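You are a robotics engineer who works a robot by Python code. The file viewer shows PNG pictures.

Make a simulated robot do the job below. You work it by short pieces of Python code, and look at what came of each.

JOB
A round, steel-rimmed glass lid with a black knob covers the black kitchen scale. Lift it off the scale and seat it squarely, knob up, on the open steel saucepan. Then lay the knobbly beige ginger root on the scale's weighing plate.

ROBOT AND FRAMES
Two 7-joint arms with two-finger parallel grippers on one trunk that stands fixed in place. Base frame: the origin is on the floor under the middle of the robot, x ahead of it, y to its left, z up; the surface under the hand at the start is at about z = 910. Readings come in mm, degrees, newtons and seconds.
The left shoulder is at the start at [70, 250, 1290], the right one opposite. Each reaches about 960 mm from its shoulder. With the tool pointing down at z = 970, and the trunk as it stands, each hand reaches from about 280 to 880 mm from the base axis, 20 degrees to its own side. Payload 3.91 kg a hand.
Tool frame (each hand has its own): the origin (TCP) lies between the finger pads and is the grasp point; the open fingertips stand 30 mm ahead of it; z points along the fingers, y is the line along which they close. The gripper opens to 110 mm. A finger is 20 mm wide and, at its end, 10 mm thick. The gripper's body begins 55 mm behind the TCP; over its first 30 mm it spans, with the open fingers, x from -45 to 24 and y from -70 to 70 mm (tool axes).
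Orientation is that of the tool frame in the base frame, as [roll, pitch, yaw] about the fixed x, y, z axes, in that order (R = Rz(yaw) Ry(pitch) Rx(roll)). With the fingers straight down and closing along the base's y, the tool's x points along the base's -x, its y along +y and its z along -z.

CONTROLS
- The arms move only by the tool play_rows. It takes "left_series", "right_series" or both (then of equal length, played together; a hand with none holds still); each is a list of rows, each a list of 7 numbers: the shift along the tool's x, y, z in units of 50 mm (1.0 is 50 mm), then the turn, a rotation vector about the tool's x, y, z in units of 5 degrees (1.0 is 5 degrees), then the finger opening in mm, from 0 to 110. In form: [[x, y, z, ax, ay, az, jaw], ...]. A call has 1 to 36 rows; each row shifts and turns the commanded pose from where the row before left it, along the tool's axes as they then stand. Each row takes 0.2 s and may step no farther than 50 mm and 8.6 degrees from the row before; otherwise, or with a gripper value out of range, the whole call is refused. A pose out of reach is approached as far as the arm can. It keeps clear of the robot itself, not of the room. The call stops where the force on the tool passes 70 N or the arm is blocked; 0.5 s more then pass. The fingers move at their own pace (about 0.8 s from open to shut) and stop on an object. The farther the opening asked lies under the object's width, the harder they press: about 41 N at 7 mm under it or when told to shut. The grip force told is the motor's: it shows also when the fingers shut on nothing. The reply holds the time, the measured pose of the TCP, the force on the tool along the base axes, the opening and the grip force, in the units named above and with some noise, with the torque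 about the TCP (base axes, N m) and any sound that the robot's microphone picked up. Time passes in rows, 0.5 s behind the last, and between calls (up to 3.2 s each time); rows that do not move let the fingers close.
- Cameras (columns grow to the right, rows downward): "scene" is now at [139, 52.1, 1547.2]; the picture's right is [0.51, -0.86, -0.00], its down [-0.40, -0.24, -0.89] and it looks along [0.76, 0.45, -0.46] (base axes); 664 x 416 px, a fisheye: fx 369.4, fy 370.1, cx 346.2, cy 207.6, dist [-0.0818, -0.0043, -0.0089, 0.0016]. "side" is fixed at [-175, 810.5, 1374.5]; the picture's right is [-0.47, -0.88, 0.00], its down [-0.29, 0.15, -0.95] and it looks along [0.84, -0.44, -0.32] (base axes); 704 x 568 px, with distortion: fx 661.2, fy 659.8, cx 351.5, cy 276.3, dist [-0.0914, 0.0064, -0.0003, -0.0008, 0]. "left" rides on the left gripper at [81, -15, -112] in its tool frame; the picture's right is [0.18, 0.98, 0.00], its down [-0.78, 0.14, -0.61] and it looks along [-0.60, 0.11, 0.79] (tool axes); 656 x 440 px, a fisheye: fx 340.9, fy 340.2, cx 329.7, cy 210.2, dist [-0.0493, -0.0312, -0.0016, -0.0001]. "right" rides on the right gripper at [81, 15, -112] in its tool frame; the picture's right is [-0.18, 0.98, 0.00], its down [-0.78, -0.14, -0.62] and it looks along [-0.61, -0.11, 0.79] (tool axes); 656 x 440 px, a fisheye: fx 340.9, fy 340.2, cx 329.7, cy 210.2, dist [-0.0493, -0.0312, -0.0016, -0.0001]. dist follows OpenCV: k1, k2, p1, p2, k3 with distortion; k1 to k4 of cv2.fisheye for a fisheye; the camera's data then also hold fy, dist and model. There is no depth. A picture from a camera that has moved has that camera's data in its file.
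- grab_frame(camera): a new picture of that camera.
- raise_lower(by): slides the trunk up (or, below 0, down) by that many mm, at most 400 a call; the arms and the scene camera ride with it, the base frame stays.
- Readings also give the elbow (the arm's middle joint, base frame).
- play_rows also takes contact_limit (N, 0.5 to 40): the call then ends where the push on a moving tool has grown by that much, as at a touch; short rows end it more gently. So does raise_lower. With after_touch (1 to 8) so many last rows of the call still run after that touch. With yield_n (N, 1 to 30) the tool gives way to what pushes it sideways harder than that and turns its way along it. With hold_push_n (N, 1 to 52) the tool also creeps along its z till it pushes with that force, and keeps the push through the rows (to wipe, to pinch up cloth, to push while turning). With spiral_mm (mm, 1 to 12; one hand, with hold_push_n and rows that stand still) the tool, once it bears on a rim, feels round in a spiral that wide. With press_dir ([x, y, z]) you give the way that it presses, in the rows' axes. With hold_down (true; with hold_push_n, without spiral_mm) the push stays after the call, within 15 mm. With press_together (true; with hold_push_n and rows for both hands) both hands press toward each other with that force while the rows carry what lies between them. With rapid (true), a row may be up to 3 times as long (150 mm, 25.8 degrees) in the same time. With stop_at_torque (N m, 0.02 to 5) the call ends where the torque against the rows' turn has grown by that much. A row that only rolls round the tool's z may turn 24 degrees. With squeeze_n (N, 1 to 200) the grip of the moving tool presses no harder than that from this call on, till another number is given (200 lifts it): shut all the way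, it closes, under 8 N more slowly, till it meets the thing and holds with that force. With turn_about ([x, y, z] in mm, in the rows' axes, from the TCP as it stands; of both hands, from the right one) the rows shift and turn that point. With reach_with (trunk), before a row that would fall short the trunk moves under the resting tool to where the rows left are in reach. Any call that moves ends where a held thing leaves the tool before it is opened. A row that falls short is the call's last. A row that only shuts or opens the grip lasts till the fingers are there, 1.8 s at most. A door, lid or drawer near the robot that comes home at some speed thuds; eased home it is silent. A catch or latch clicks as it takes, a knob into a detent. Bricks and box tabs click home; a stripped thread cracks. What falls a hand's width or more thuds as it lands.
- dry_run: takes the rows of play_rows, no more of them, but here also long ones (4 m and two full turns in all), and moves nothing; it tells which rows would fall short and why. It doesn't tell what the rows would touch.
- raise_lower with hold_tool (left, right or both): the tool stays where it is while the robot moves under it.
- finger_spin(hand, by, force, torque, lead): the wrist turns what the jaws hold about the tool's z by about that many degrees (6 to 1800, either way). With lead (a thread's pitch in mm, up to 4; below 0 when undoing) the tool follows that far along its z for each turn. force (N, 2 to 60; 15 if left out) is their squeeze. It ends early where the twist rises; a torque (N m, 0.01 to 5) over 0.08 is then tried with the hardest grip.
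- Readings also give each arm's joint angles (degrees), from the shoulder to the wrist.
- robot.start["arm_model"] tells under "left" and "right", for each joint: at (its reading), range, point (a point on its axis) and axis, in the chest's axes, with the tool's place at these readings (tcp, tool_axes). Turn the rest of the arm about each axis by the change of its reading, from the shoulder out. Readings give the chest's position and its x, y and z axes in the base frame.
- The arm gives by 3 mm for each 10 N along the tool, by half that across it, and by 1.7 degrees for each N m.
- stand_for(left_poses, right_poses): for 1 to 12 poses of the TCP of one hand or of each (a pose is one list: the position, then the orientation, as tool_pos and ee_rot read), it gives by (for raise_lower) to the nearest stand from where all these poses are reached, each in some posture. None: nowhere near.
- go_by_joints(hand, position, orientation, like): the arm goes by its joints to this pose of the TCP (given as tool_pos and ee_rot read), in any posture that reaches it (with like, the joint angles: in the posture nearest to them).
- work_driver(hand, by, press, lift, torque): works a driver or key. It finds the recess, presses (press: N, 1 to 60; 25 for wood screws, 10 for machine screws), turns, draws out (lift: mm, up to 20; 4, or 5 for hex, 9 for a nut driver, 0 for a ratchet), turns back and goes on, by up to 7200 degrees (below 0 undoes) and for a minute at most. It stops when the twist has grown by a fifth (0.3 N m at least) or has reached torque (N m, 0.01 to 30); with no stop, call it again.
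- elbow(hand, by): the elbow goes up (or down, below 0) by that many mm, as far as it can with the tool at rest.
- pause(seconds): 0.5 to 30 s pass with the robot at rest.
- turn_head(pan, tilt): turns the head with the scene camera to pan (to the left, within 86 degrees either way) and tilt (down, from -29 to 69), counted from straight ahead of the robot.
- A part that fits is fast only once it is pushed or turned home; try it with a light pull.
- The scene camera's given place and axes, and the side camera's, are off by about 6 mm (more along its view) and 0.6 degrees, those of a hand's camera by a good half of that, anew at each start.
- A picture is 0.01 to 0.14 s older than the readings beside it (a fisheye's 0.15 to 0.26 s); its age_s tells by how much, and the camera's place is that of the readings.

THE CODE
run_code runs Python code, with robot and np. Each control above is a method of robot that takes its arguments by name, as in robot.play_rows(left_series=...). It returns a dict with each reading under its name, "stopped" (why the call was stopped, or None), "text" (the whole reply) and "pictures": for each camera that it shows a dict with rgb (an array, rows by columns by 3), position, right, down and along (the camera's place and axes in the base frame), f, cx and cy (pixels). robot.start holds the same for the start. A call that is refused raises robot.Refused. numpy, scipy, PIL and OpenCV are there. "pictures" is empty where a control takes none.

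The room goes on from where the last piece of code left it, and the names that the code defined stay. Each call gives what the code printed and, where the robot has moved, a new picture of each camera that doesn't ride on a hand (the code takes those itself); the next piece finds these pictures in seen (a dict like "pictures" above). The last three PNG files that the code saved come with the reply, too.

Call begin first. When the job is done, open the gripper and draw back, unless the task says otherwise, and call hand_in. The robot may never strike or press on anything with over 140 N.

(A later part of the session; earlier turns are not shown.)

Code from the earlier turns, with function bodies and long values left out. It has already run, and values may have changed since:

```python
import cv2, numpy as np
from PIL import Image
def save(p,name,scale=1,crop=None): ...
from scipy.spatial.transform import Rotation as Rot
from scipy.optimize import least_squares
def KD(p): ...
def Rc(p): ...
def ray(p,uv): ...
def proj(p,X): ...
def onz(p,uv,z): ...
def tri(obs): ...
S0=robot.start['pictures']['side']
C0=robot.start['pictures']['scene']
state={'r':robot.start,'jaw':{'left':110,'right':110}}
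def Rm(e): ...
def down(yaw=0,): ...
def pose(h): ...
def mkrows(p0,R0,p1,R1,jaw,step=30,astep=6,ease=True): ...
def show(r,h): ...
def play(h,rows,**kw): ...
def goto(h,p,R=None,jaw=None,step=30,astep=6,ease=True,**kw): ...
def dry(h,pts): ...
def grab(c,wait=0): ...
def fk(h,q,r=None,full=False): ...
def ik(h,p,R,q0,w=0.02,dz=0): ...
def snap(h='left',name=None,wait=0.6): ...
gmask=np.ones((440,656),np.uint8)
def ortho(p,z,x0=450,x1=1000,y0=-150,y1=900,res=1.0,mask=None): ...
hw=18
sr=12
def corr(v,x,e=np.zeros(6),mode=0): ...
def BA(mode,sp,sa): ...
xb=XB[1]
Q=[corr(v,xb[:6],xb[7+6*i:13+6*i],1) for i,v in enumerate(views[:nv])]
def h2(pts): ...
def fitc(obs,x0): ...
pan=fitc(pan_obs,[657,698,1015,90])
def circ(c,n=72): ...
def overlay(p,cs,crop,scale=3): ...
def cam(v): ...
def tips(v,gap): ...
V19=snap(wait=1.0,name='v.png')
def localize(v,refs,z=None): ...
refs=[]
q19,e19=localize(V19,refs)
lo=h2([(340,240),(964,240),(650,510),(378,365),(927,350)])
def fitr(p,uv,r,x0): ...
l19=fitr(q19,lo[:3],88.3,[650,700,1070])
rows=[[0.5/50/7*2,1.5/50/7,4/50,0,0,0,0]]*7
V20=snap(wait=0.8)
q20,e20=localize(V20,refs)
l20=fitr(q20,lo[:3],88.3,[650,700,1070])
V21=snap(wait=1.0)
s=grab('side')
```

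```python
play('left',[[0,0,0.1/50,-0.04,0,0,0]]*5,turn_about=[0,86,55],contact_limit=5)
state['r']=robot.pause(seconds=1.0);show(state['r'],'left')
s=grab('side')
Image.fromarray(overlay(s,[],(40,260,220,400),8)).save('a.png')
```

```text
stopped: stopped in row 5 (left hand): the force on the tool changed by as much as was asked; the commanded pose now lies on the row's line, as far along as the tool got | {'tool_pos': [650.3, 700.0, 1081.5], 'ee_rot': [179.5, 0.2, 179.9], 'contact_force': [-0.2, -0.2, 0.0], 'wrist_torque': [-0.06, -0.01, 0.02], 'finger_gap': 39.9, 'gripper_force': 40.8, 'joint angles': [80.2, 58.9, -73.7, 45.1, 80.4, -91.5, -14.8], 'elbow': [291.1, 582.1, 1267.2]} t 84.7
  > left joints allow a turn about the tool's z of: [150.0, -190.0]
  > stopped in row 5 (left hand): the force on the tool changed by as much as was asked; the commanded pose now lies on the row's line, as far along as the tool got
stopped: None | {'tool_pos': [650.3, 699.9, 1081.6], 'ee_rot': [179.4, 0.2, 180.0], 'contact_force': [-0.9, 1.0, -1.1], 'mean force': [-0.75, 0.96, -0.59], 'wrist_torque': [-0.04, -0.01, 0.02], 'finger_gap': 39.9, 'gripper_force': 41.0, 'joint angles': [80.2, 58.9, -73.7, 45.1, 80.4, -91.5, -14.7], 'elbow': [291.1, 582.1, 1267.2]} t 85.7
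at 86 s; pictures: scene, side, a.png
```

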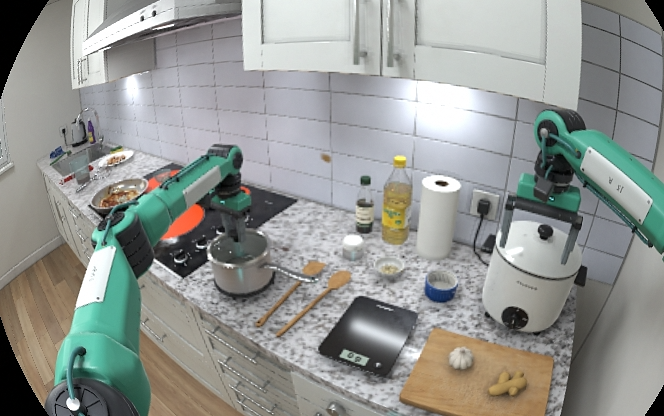

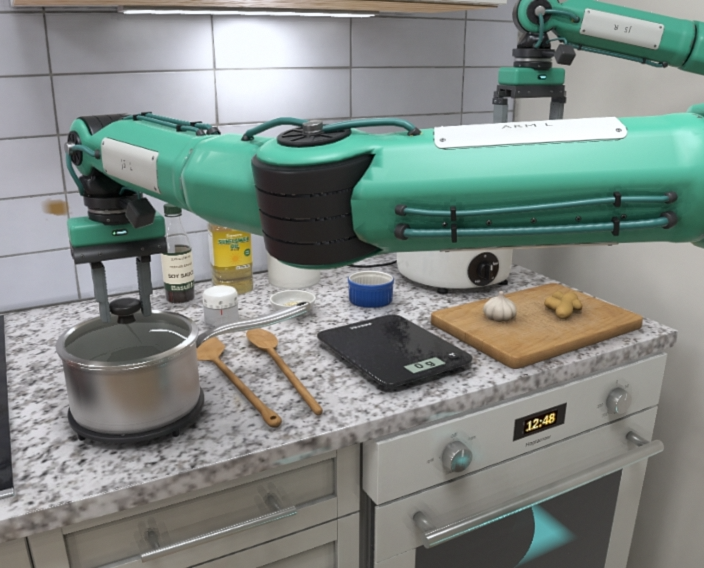

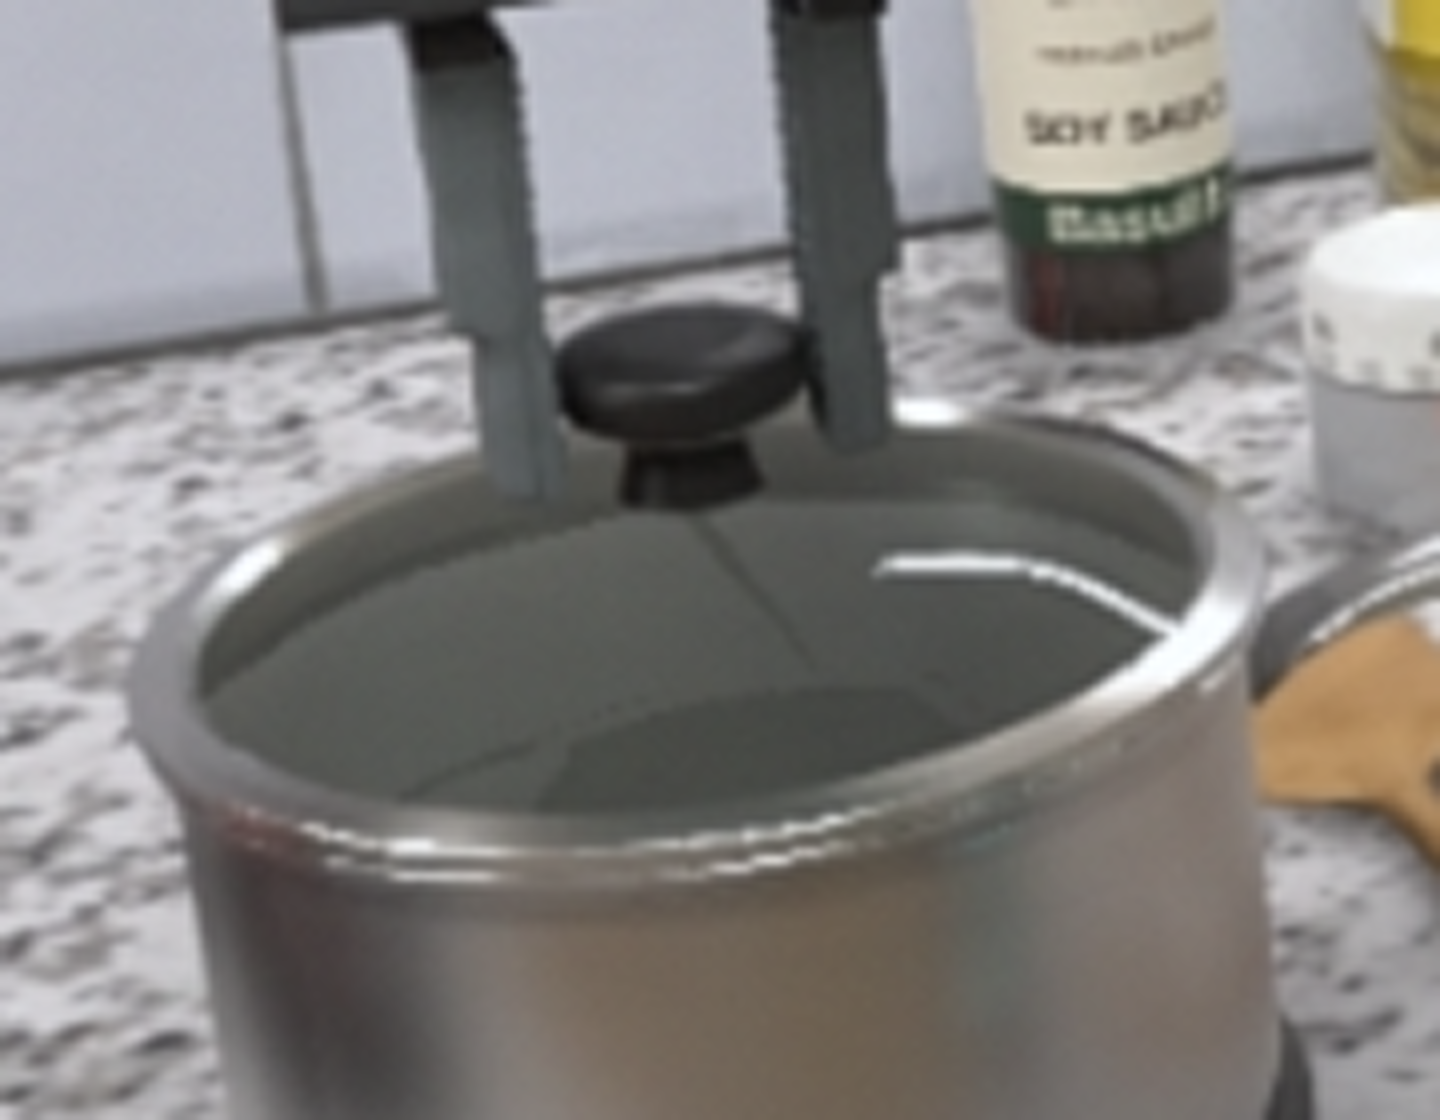

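```python
play('left',[[0,0,0.4/50,0,0,0,0]]*10,contact_limit=7)
state['r']=robot.pause(seconds=0.8);show(state['r'],'left')
s1=grab('side')
play('left',[[0,0,0,0,0,0,70]]*4)
state['r']=robot.pause(seconds=0.8);show(state['r'],'left')
play('left',[[0,0,-z/50,0,0,0,70] for z in (3,6,10,12,12,10,7,4)])
V22=snap(wait=1.0,name='v.png')
s=grab('side')
Image.fromarray(np.vstack([overlay(x,[],(40,290,220,385),8) for x in (s1,s)])).save('a.png')
```

```text
stopped: stopped in row 10 (left hand): the force on the tool changed by as much as was asked; the commanded pose now lies on the row's line, as far along as the tool got | {'tool_pos': [650.5, 700.3, 1081.5], 'ee_rot': [179.8, 0.0, 179.8], 'contact_force': [-0.3, -1.3, -1.2], 'wrist_torque': [0.07, 0.0, -0.01], 'finger_gap': 39.9, 'gripper_force': 41.2, 'joint angles': [80.2, 58.7, -73.5, 44.7, 80.4, -91.6, -15.1], 'elbow': [288.7, 582.3, 1266.5]} t 88.1
  > left joints allow a turn about the tool's z of: [150.0, -190.0]
  > stopped in row 10 (left hand): the force on the tool changed by as much as was asked; the commanded pose now lies on the row's line, as far along as the tool got
stopped: None | {'tool_pos': [650.5, 700.6, 1081.5], 'ee_rot': [179.6, 0.2, 179.9], 'contact_force': [-1.5, -0.1, -0.8], 'mean force': [-1.4, -0.47, -1.09], 'wrist_torque': [-0.09, 0.05, -0.01], 'finger_gap': 39.9, 'gripper_force': 40.7, 'joint angles': [80.1, 58.9, -73.5, 44.9, 80.3, -91.5, -15.0], 'elbow': [291.1, 581.5, 1267.2]} t 88.9
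stopped: None | {'tool_pos': [650.0, 699.2, 1081.1], 'ee_rot': [179.3, -0.1, 180.0], 'contact_force': [0.6, 0.7, 0.1], 'mean force': [-0.15, 0.26, -0.14], 'wrist_torque': [0.01, 0.04, -0.01], 'finger_gap': 70.1, 'gripper_force': 0.2, 'joint angles': [80.2, 58.6, -73.6, 44.8, 80.0, -91.6, -14.9], 'elbow': [292.5, 581.4, 1262.3]} t 90.0
  > left joints allow a turn about the tool's z of: [150.0, -190.0]
stopped: None | {'tool_pos': [649.9, 699.2, 1081.1], 'ee_rot': [179.3, -0.1, 180.0], 'contact_force': [0.6, 0.1, 0.6], 'mean force': [0.03, 0.23, 0.27], 'wrist_torque': [-0.02, 0.01, 0.02], 'finger_gap': 70.1, 'gripper_force': 0.2, 'joint angles': [80.2, 58.6, -73.6, 44.8, 80.0, -91.6, -14.9], 'elbow': [292.5, 581.4, 1262.3]} t 90.8
stopped: None | {'tool_pos': [649.7, 700.6, 1148.8], 'ee_rot': [179.3, -0.1, 180.0], 'contact_force': [0.7, 0.8, -1.2], 'wrist_torque': [-0.03, -0.03, 0.02], 'finger_gap': 70.1, 'gripper_force': 0.1, 'joint angles': [86.2, 58.6, -72.2, 44.8, 77.4, -98.4, -15.2], 'elbow': [295.4, 581.1, 1288.8]} t 92.7
  > left joints allow a turn about the tool's z of: [150.0, -190.0]
at 94 s; pictures: scene, side, v.png, a.png
```

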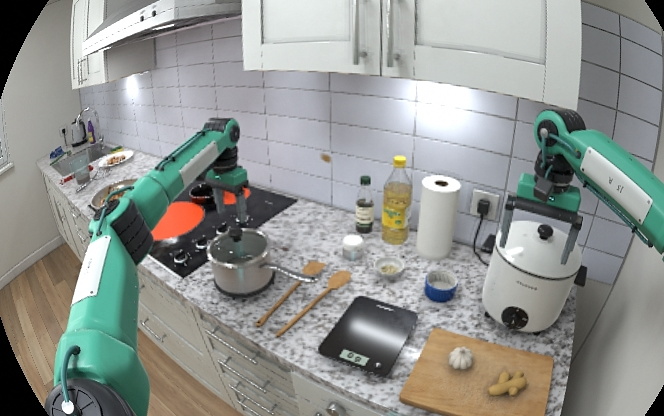

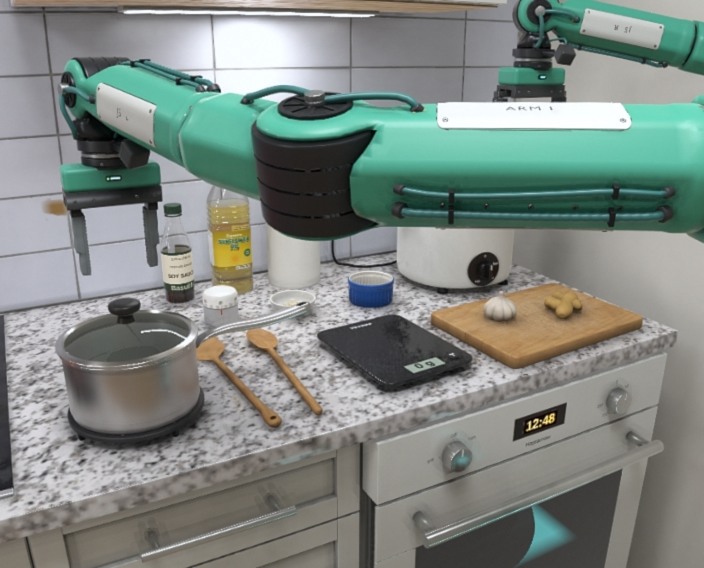

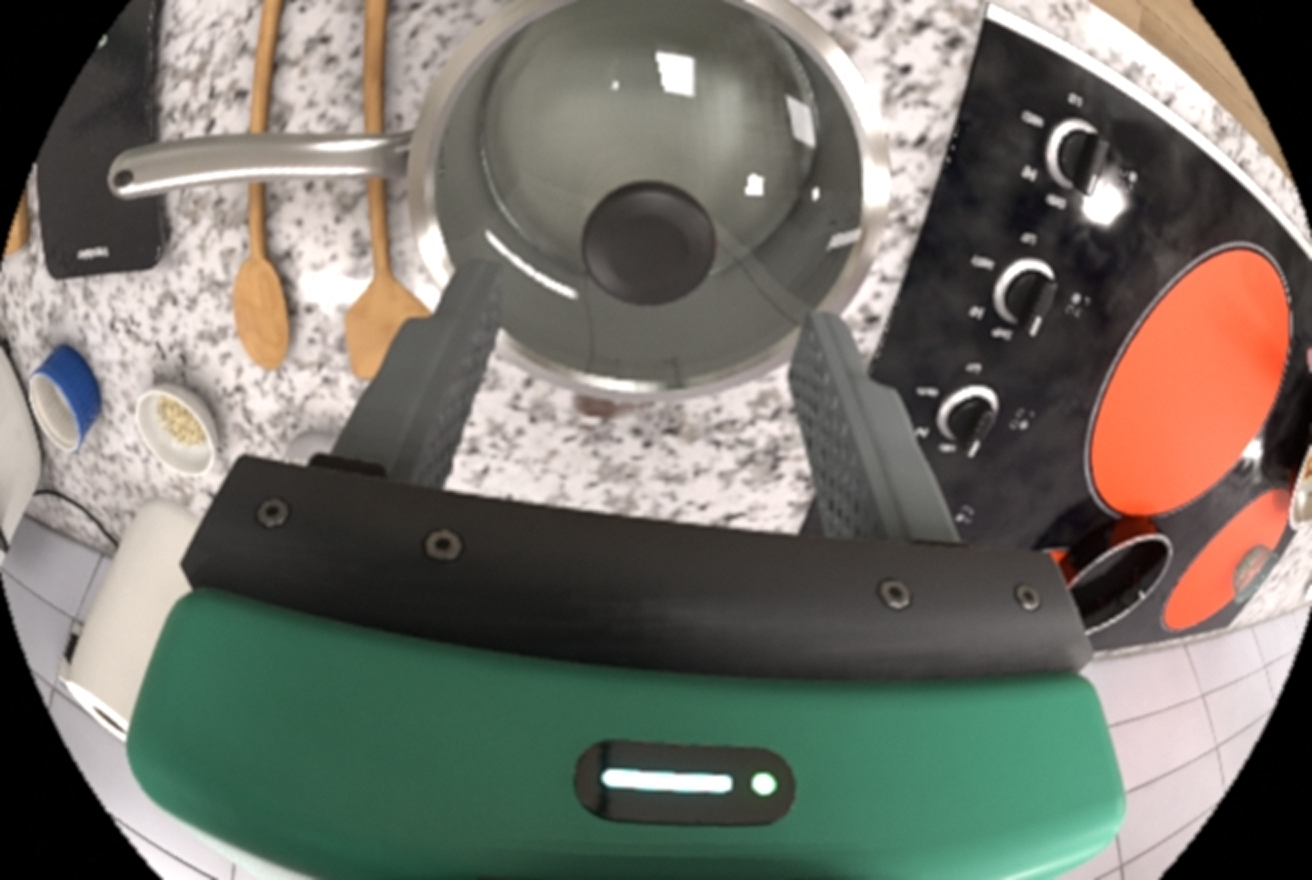

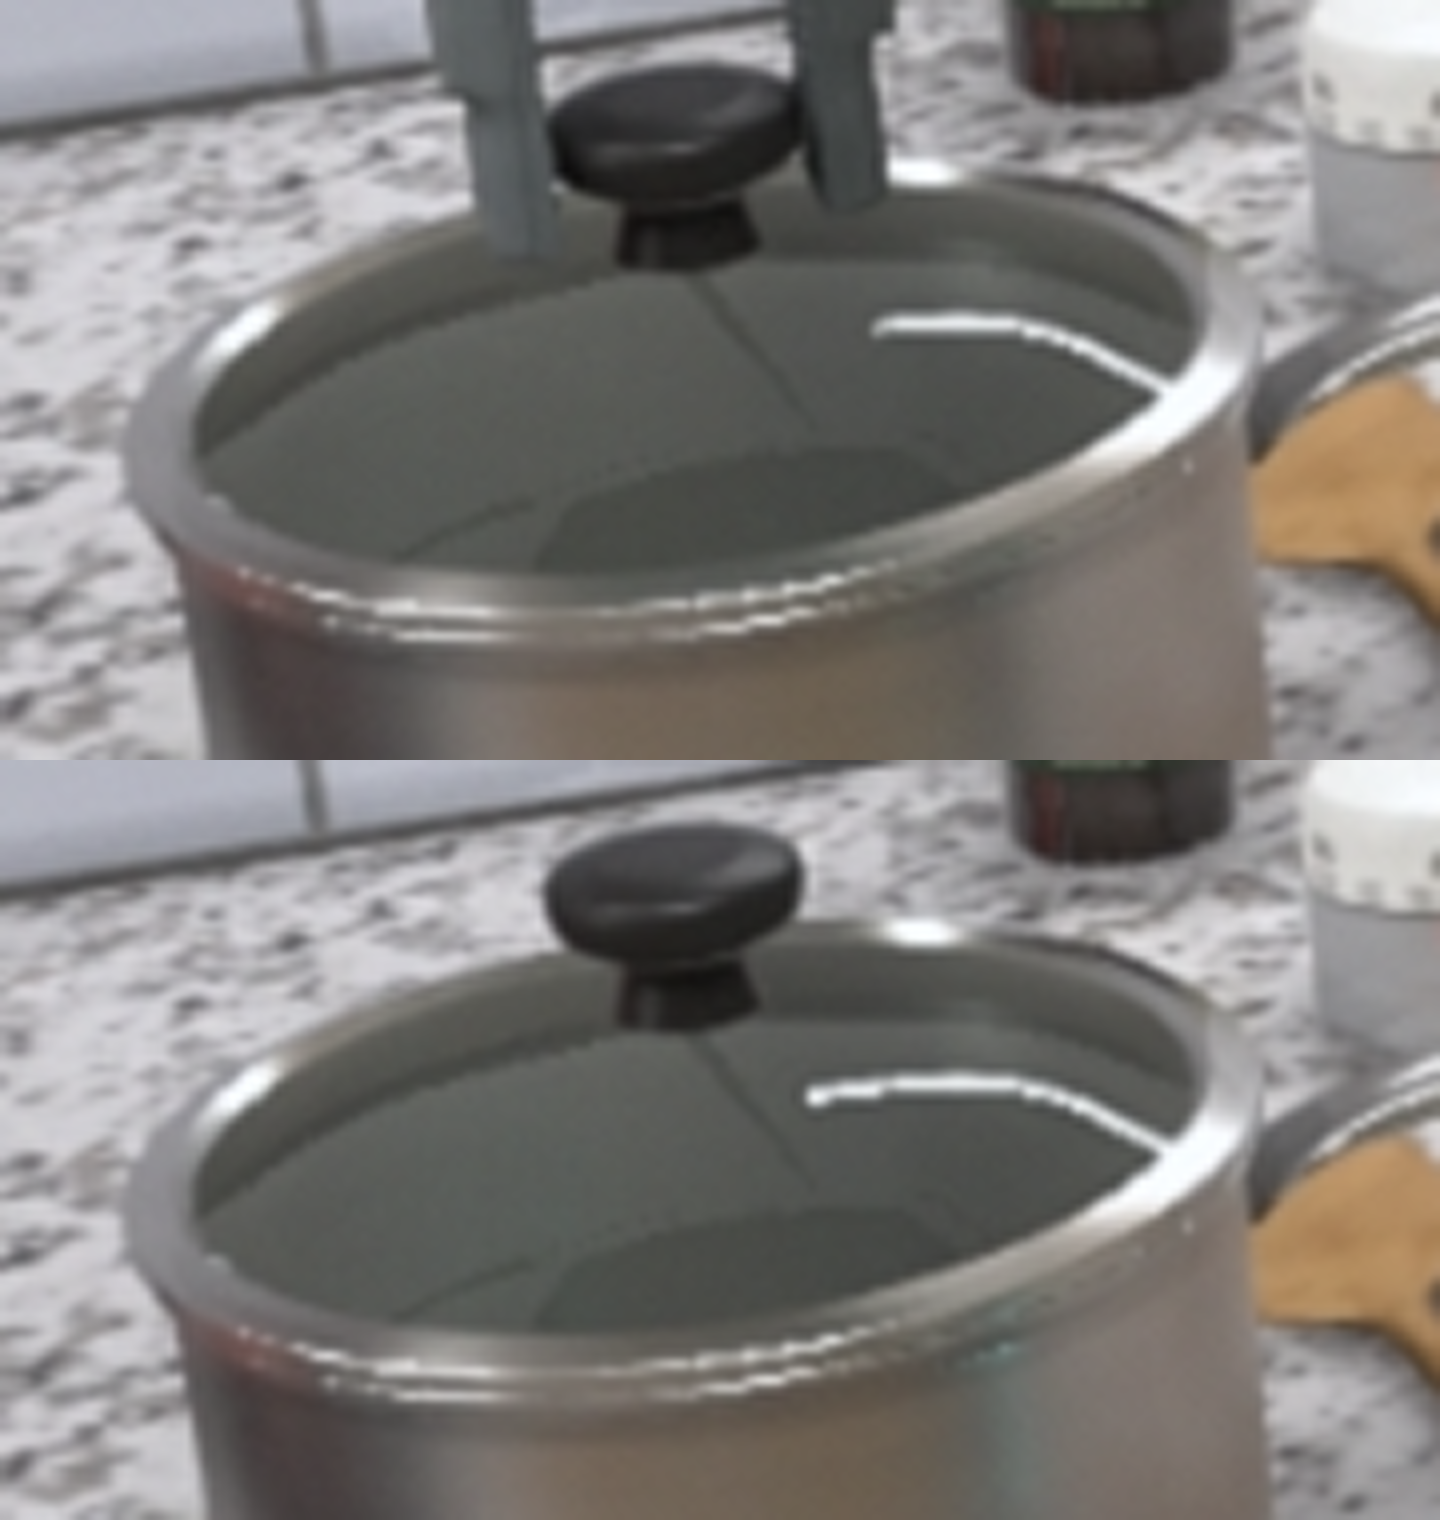

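```python
c=grab('scene');save(c,'a.png',10,(190,205,330,305))
r=robot.turn_head(pan=-40,tilt=30);state['r']=r
C1=grab('scene',0.5);save(C1,'b.png',2)
print(proj(S0,np.array([1130,-170,910.])))
```

```text
[452.37 244.52]
at 96 s; pictures: scene, side, a.png, b.png
```

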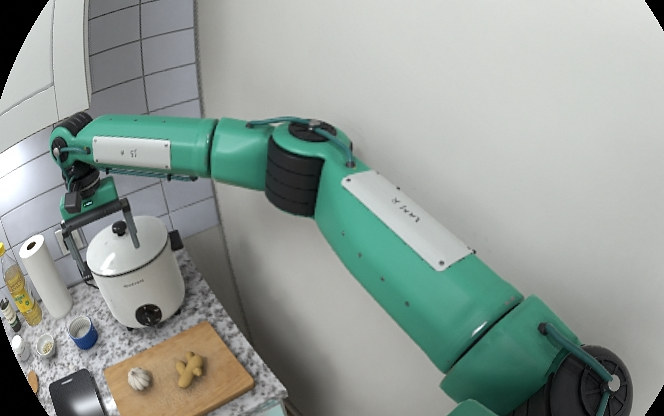

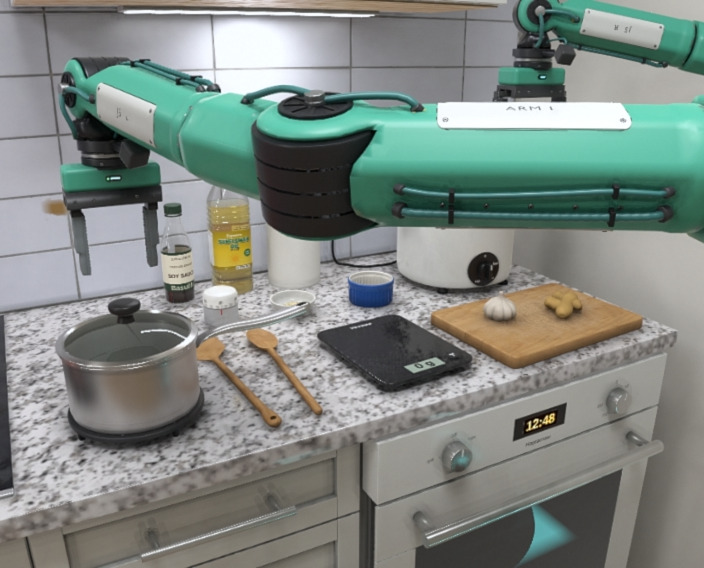

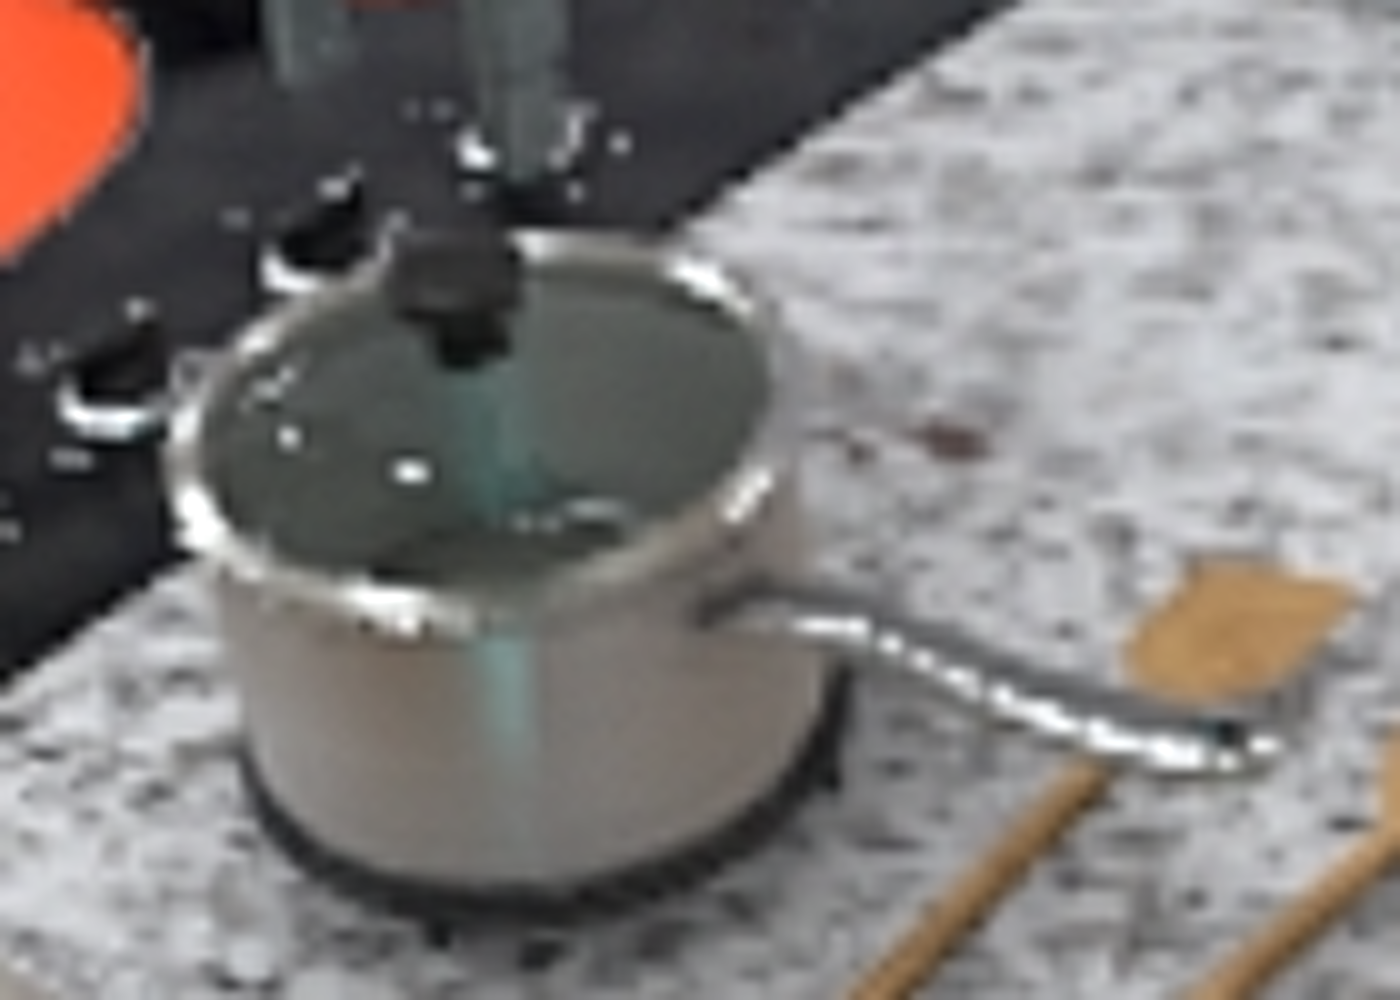

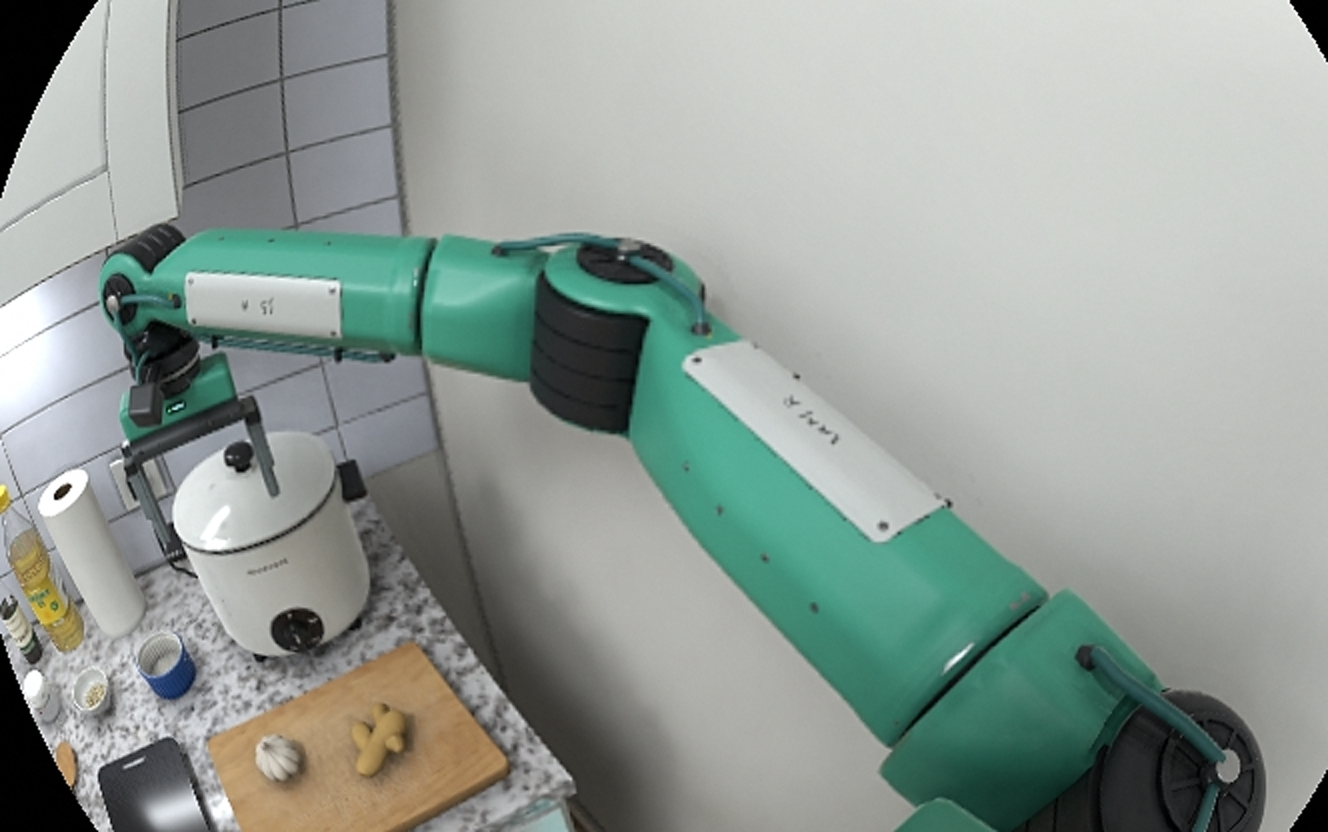

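```python
def vline(obs):
    A=[];b=[]
    for p,uv in obs:
        d=ray(p,uv);n=np.array([-d[1],d[0]]);n/=np.linalg.norm(n);A.append(n);b.append(n@p['position'][:2])
    return np.linalg.lstsq(np.array(A),np.array(b),rcond=None)[0]
print('corner',vline([(C1,(200,100)),(C1,(249,338)),(S0,(512,170)),(S0,(511,230))]))
print('counter corner',tri([(C1,(287,391)),(S0,(677,332))]))
print('floor-wall',onz(C1,(300,408),0),onz(C1,(300,408),80))
print('cabinet', onz(C1,(89,108),1400),tri([(C1,(89,108)),(C0,(581,97))]))
q0=np.array(state['r']['right_joint angles'])
for P in [(693,10,1249),(750,-100,1249),(780,-180,1249),(800,-230,1249),(780,-200,1200),(700,-200,1249)]:
    q,e=ik('right',np.array(P),down(0),q0);print(P,q,round(e,1),fk('right',q,full=True)[2][3])
```

```text
corner [1139.21 -364.83]
counter corner (array([ 499.61, -215.32,  900.36]), [array([0.1, 0.1]), array([-0.1, -0.1])])
floor-wall [ 891.28 -423.99    0.  ] [ 852.06 -405.13   80.  ]
cabinet [1246.88  -20.09 1400.  ] (array([ 790.86,  -32.06, 1474.95]), [array([-2.6, -6.2]), array([1.1, 7.5])])
(693, 10, 1249) [ 100.26    6.33  -85.31   59.33  -84.13  100.13 -126.07] 0.0 [ 462.65 -272.4  1371.97]
(750, -100, 1249) [ 100.09   12.76  -86.41   51.81  -85.79  100.59 -140.25] 0.0 [ 457.76 -317.   1369.57]
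(780, -180, 1249) [ 100.19   16.1   -87.37   44.81  -86.92  100.74 -150.78] 0.0 [ 453.1  -339.87 1369.05]
(800, -230, 1249) [ 100.33   16.12  -88.26   36.49  -87.76  100.67 -159.26] 0.0 [ 452.96 -339.94 1369.73]
(780, -200, 1200) [  96.6    19.56  -88.24   48.82  -87.92   97.04 -150.52] 0.0 [ 450.52 -363.22 1343.94]
(700, -200, 1249) [  99.87   29.97  -85.3    71.78  -84.8   101.74 -137.31] 0.0 [ 420.45 -430.7  1361.96]
at 96 s; pictures: none, as the robot has not moved
```

```python
body=np.array([[x,y,z] for x in(-45,45) for y in(-75,75) for z in(-110,30)]+[[110,15,-120],[110,15,-150]],float)
q0=np.array(state['r']['right_joint angles']);print(q0)
for qt in ([102,3,-35,55,-80,70,-125],[104,3,-40,50,-60,80,-125],[104,2,-30,55,-30,90,-110]):
    qt=np.array(qt,float);print(qt)
    for s_ in np.linspace(0,1,5):
        p,R,pts=fk('right',q0+(qt-q0)*s_,full=True);B=p+body@R.T
        print('  tcp',p.round(),'z',R[:,2],'elb',pts[3].round(),'wr',pts[5].round(),'box',B.min(0).round(),B.max(0).round())
```

```text
[ 100.6    7.1  -85.1   61.1  -83.9  100.4 -125. ]
[ 102.    3.  -35.   55.  -80.   70. -125.]
  tcp [ 687.    8. 1253.] z [ 0. -0. -1.] elb [ 462. -278. 1374.] wr [ 687.    9. 1443.] box [ 577.  -67. 1223.] [ 732.   84. 1403.]
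  tcp [ 690.   62. 1337.] z [ 0.08  0.33 -0.94] elb [ 461. -271. 1381.] wr [ 674.    0. 1516.] box [ 567.  -45. 1281.] [ 740.  144. 1473.]
  tcp [ 686.   95. 1435.] z [ 0.13  0.62 -0.77] elb [ 460. -266. 1387.] wr [ 661.  -23. 1582.] box [ 556.  -32. 1358.] [ 742.  173. 1573.]
  tcp [ 679.  102. 1540.] z [ 0.16  0.84 -0.51] elb [ 459. -261. 1393.] wr [ 649.  -58. 1637.] box [ 546.  -33. 1453.] [ 738.  170. 1668.]
  tcp [ 670.   81. 1644.] z [ 0.16  0.97 -0.2 ] elb [ 458. -258. 1398.] wr [ 640. -102. 1681.] box [ 537.  -47. 1557.] [ 731.  132. 1746.]
[ 104.    3.  -40.   50.  -60.   80. -125.]
  tcp [ 687.    8. 1253.] z [ 0. -0. -1.] elb [ 462. -278. 1374.] wr [ 687.    9. 1443.] box [ 577.  -67. 1223.] [ 732.   84. 1403.]
  tcp [ 679.   58. 1335.] z [-0.01  0.32 -0.95] elb [ 460. -271. 1384.] wr [ 680.   -3. 1515.] box [ 569.  -49. 1282.] [ 726.  140. 1481.]
  tcp [ 665.   90. 1428.] z [-0.04  0.61 -0.79] elb [ 458. -266. 1393.] wr [ 672.  -26. 1578.] box [ 559.  -39. 1358.] [ 718.  171. 1561.]
  tcp [ 647.  100. 1528.] z [-0.09  0.83 -0.55] elb [ 456. -261. 1402.] wr [ 664.  -57. 1632.] box [ 548.  -37. 1448.] [ 706.  171. 1651.]
  tcp [ 628.   86. 1628.] z [-0.16  0.95 -0.25] elb [ 454. -256. 1411.] wr [ 658.  -96. 1675.] box [ 538.  -72. 1547.] [ 692.  140. 1728.]
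[ 104.    2.  -30.   55.  -30.   90. -110.]
  tcp [ 687.    8. 1253.] z [ 0. -0. -1.] elb [ 462. -278. 1374.] wr [ 687.    9. 1443.] box [ 577.  -67. 1223.] [ 732.   84. 1403.]
  tcp [ 643.   73. 1354.] z [-0.14  0.38 -0.91] elb [ 460. -270. 1385.] wr [ 669.    1. 1528.] box [ 551.  -41. 1292.] [ 703.  156. 1511.]
  tcp [ 590.  101. 1475.] z [-0.32  0.66 -0.68] elb [ 458. -263. 1395.] wr [ 651.  -25. 1603.] box [ 524.  -35. 1392.] [ 669.  185. 1613.]
  tcp [ 534.   84. 1601.] z [-0.52  0.78 -0.34] elb [ 456. -257. 1404.] wr [ 633.  -64. 1666.] box [ 475.  -75. 1511.] [ 635.  161. 1719.]
  tcp [ 485.   20. 1716.] z [-0.71  0.71  0.01] elb [ 454. -252. 1413.] wr [ 619. -114. 1714.] box [ 420. -159. 1631.] [ 607.   84. 1800.]
at 96 s; pictures: none, as the robot has not moved
```

```python
qt=np.array([103,3,-40,57,-50,92,-115.])
for s_ in np.linspace(0,1,5):
    p,R,pts=fk('right',q0+(qt-q0)*s_,full=True);B=p+body@R.T
    print('  tcp',p.round(),'z',R[:,2],'elb',pts[3].round(),'wr',pts[5].round(),'box',B.min(0).round(),B.max(0).round())
r=robot.go_by_joints(hand='right',position=[float(x) for x in p],orientation=[float(x) for x in Rot.from_matrix(R).as_euler('xyz',degrees=True)],like=[float(x) for x in qt]);state['r']=r;show(r,'right')
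r=robot.turn_head(pan=12,tilt=35);state['r']=r
dry('left',[((630,300,1150),down(0)),((600,-30,1120),down(0)),((624,-42,965),down(0)),((624,-42,1050),down(0)),((668,300,1050),down(0)),((668,300,965),down(0))])
```

```text
tcp [ 687.    8. 1253.] z [ 0. -0. -1.] elb [ 462. -278. 1374.] wr [ 687.    9. 1443.] box [ 577.  -67. 1223.] [ 732.   84. 1403.]
  tcp [ 658.   60. 1331.] z [-0.08  0.29 -0.95] elb [ 461. -271. 1382.] wr [ 672.    4. 1512.] box [ 557.  -46. 1277.] [ 712.  142. 1486.]
  tcp [ 622.   92. 1420.] z [-0.18  0.55 -0.82] elb [ 459. -266. 1390.] wr [ 656.  -12. 1575.] box [ 535.  -36. 1348.] [ 688.  176. 1566.]
  tcp [ 582.  100. 1516.] z [-0.31  0.73 -0.61] elb [ 458. -261. 1397.] wr [ 641.  -39. 1632.] box [ 514.  -40. 1431.] [ 660.  180. 1649.]
  tcp [ 542.   81. 1611.] z [-0.45  0.82 -0.36] elb [ 456. -256. 1404.] wr [ 627.  -75. 1679.] box [ 487.  -80. 1523.] [ 633.  154. 1728.]
stopped: stopped (right hand): the arm was blocked; the commanded pose is now the measured one | {'tool_pos': [569.2, 100.6, 1538.2], 'ee_rot': [123.6, -11.5, -160.7], 'contact_force': [0.2, -0.6, -0.5], 'wrist_torque': [0.0, -0.05, -0.02], 'finger_gap': 110.1, 'gripper_force': 0.0, 'joint angles': [116.5, 9.8, -80.1, 57.7, -25.2, 83.5, -130.7], 'elbow': [421.6, -300.1, 1480.3]} t 98.9
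  > the right forearm leant on something, up to 38 N
  > hardest press of base, trunk or arm so far: 35 N
  > stops so far: 1
  > stopped (right hand): the arm was blocked; the commanded pose is now the measured one
17 every row is in reach
at 101 s; hardest press of base, trunk or arm so far: 35 N; pictures: scene, side
```

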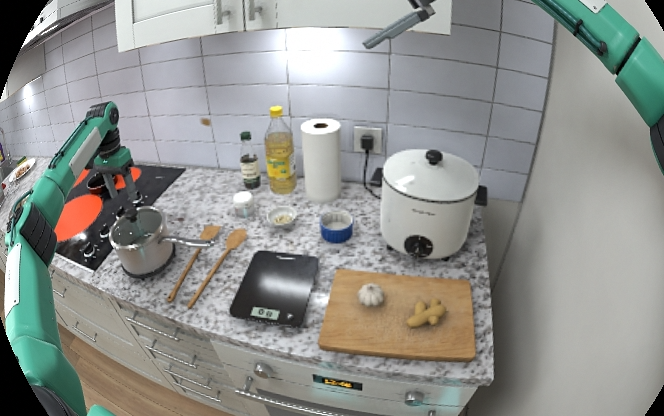

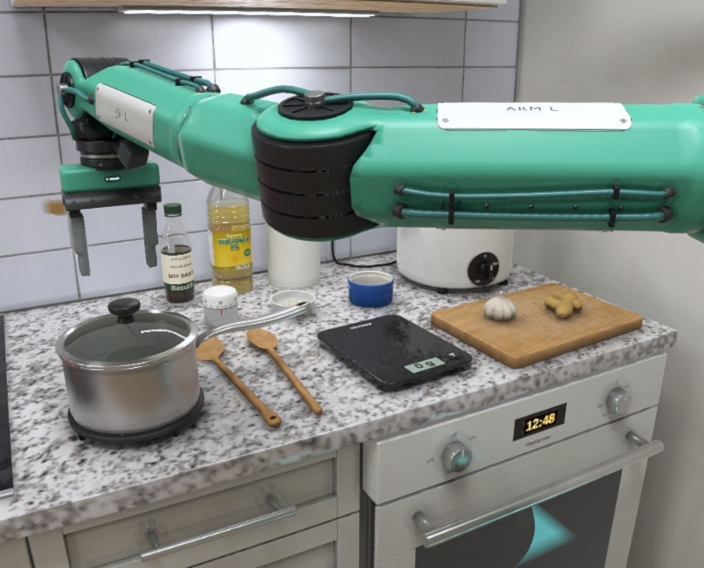

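```python
print(state['r']['text'])
q0=np.array(state['r']['right_joint angles']);p0,R0=fk('right',q0)
for d3 in (-20,-10,0,10,20,30):
    qq=q0.copy();qq[2]+=d3
    def f(x):
        q=np.r_[x[:2],qq[2],x[2:]];pp,RR=fk('right',q);return np.r_[pp-p0,np.degrees(Rot.from_matrix(R0.T@RR).as_rotvec())*5]
    s_=least_squares(f,np.delete(q0,2));q=np.r_[s_.x[:2],qq[2],s_.x[2:]];print(q,fk('right',q,full=True)[2][3])
for d in ([0,30,0],[20,30,10],[30,0,0]):
    q,e=ik('right',p0+d,R0,q0);print(d,q,fk('right',q,full=True)[2][3])
```

```text
time_s: 100.5
left_tool_pos: [648.9, 701.1, 1146.1]
left_ee_rot: [179.3, -0.1, 180.0]
left_contact_force: [-0.7, -0.2, 0.4]
left_wrist_torque: [0.0, 0.01, 0.0]
left_finger_gap: 70.1
left_gripper_force: 0.0
left_joint angles: [86.1, 58.6, -72.0, 44.6, 77.3, -98.4, -15.4]
left_elbow: [295.2, 582.0, 1290.0]
right_tool_pos: [570.4, 103.3, 1536.3]
right_ee_rot: [123.7, -11.5, -160.8]
right_contact_force: [0.1, 0.3, -0.4]
right_wrist_torque: [0.03, -0.01, 0.0]
right_finger_gap: 110.1
right_gripper_force: 0.0
right_joint angles: [116.4, 10.1, -80.0, 58.1, -25.3, 83.3, -130.5]
right_elbow: [421.5, -298.3, 1478.8]
trunk travel left (down, up): [-734.0, 206.0]
chest position: [5.6, 2.4, 1298.9]
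chest axes: [[1.0, 0.0, -0.0043], [0.0, 1.0, -0.0021], [0.0043, 0.0021, 1.0]]
head pan, tilt: [11.9, 35.0]
hardest press of base, trunk or arm so far: 35 N
stops so far: 1
[ 126.15   10.1  -100.     58.1    -6.01   80.5  -140.57] [ 393.68 -300.73 1530.65]
[ 121.27   10.52  -90.     58.1   -15.73   81.48 -135.41] [ 410.09 -303.34 1505.17]
[ 116.4   10.1  -80.    58.1  -25.3   83.3 -130.5] [ 425.1  -300.74 1478.84]
[ 111.64    8.84  -70.     58.1   -34.73   85.92 -125.94] [ 438.36 -292.9  1452.27]
[ 107.12    6.75  -60.     58.1   -44.07   89.32 -121.81] [ 449.43 -279.79 1426.11]
[ 102.95    3.84  -50.     58.1   -53.38   93.43 -118.2 ] [ 457.86 -261.49 1401.21]
[0, 30, 0] [ 116.69    6.21  -80.21   54.78  -25.52   82.64 -130.58] [ 426.48 -273.65 1481.71]
[20, 30, 10] [ 117.18    2.93  -80.17   46.55  -25.44   87.09 -132.69] [ 425.52 -250.73 1485.09]
[30, 0, 0] [ 115.97    6.45  -80.34   48.99  -25.65   87.94 -133.77] [ 428.67 -275.34 1477.13]
at 101 s; hardest press of base, trunk or arm so far: 35 N; pictures: none, as the robot has not moved
```

```python
p,R=pose('right')
y0=state['r']['right_elbow'][1]
r=goto('right',p+[6,9,0],R,jaw=110,step=4)
if r['right_elbow'][1]>y0+4 and r['stopped'] is None:
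    p,R=pose('right'); r=goto('right',p+[12,18,5],R,jaw=110,step=5)
```

```text
stopped: None | {'tool_pos': [575.5, 108.5, 1538.0], 'ee_rot': [123.6, -11.5, -160.7], 'contact_force': [0.3, 0.0, -0.3], 'wrist_torque': [0.02, 0.0, 0.0], 'finger_gap': 110.1, 'gripper_force': 0.0, 'joint angles': [116.5, 8.5, -79.9, 55.7, -25.6, 84.1, -130.9], 'elbow': [424.6, -288.3, 1481.0]} t 102.6
  > right joints allow a turn about the tool's z of: [330.0, -50.0]
  > hardest press of base, trunk or arm so far: 35 N
  > stops so far: 1
stopped: None | {'tool_pos': [586.5, 128.6, 1542.0], 'ee_rot': [123.7, -11.5, -160.7], 'contact_force': [0.2, -0.2, 0.4], 'wrist_torque': [0.01, 0.0, 0.01], 'finger_gap': 110.1, 'gripper_force': 0.1, 'joint angles': [116.7, 4.3, -79.7, 49.2, -26.0, 86.1, -132.0], 'elbow': [424.1, -260.9, 1482.0]} t 104.2
  > right joints allow a turn about the tool's z of: [330.0, -40.0]
  > hardest press of base, trunk or arm so far: 35 N
  > stops so far: 1
at 104 s; hardest press of base, trunk or arm so far: 35 N; pictures: scene, side
```

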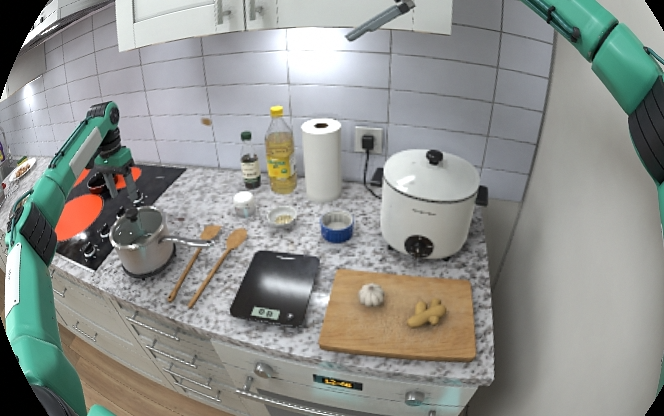

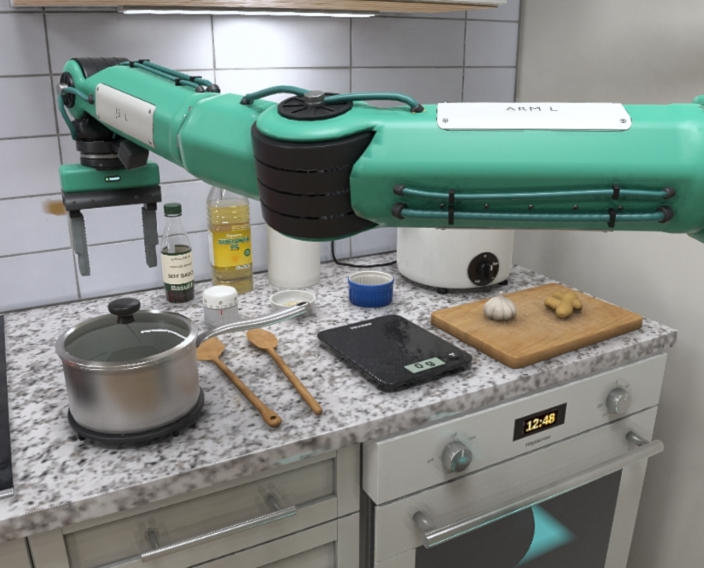

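```python
goto('left',(630,480,1150),down(0),jaw=110)
goto('left',(620,300,1100),down(0))
V23=snap(name='v0.png')
goto('left',(610,-20,1080),down(0),step=25)
V24=snap(name='v1.png'); print(state['r']['right_elbow'],state['r']['chest position'])
```

```text
stopped: None | {'tool_pos': [628.5, 479.3, 1150.2], 'ee_rot': [179.9, 0.1, 179.9], 'contact_force': [-0.7, -0.9, -0.7], 'wrist_torque': [-0.01, 0.02, 0.0], 'finger_gap': 109.9, 'gripper_force': 0.0, 'joint angles': [79.1, 61.1, -67.7, 84.3, 83.1, -101.8, 21.4], 'elbow': [274.8, 590.5, 1269.8]} t 106.9
  > left joints allow a turn about the tool's z of: [190.0, -150.0]
  > hardest press of base, trunk or arm so far: 35 N
  > stops so far: 1
stopped: None | {'tool_pos': [621.5, 301.3, 1099.4], 'ee_rot': [-180.0, 0.1, 179.9], 'contact_force': [-0.3, -0.1, 0.8], 'wrist_torque': [0.01, -0.01, 0.01], 'finger_gap': 109.9, 'gripper_force': 0.1, 'joint angles': [74.6, 48.9, -68.9, 95.7, 80.4, -100.0, 44.0], 'elbow': [336.9, 537.4, 1231.8]} t 109.3
  > left joints allow a turn about the tool's z of: [210.0, -130.0]
  > hardest press of base, trunk or arm so far: 35 N
  > stops so far: 1
stopped: None | {'tool_pos': [610.6, -22.6, 1080.5], 'ee_rot': [179.9, -0.1, 180.0], 'contact_force': [0.5, 0.3, 0.2], 'wrist_torque': [0.01, -0.02, -0.01], 'finger_gap': 109.9, 'gripper_force': 0.0, 'joint angles': [77.2, 11.6, -75.2, 83.6, 75.7, -100.4, 69.1], 'elbow': [457.5, 309.3, 1215.4]} t 114.9
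  > left joints allow a turn about the tool's z of: [240.0, -110.0]
  > hardest press of base, trunk or arm so far: 35 N
  > stops so far: 1
[426.0, -254.7, 1479.7] [5.9, -0.6, 1295.8]
at 116 s; hardest press of base, trunk or arm so far: 35 N; pictures: scene, side, v0.png, v1.png
```

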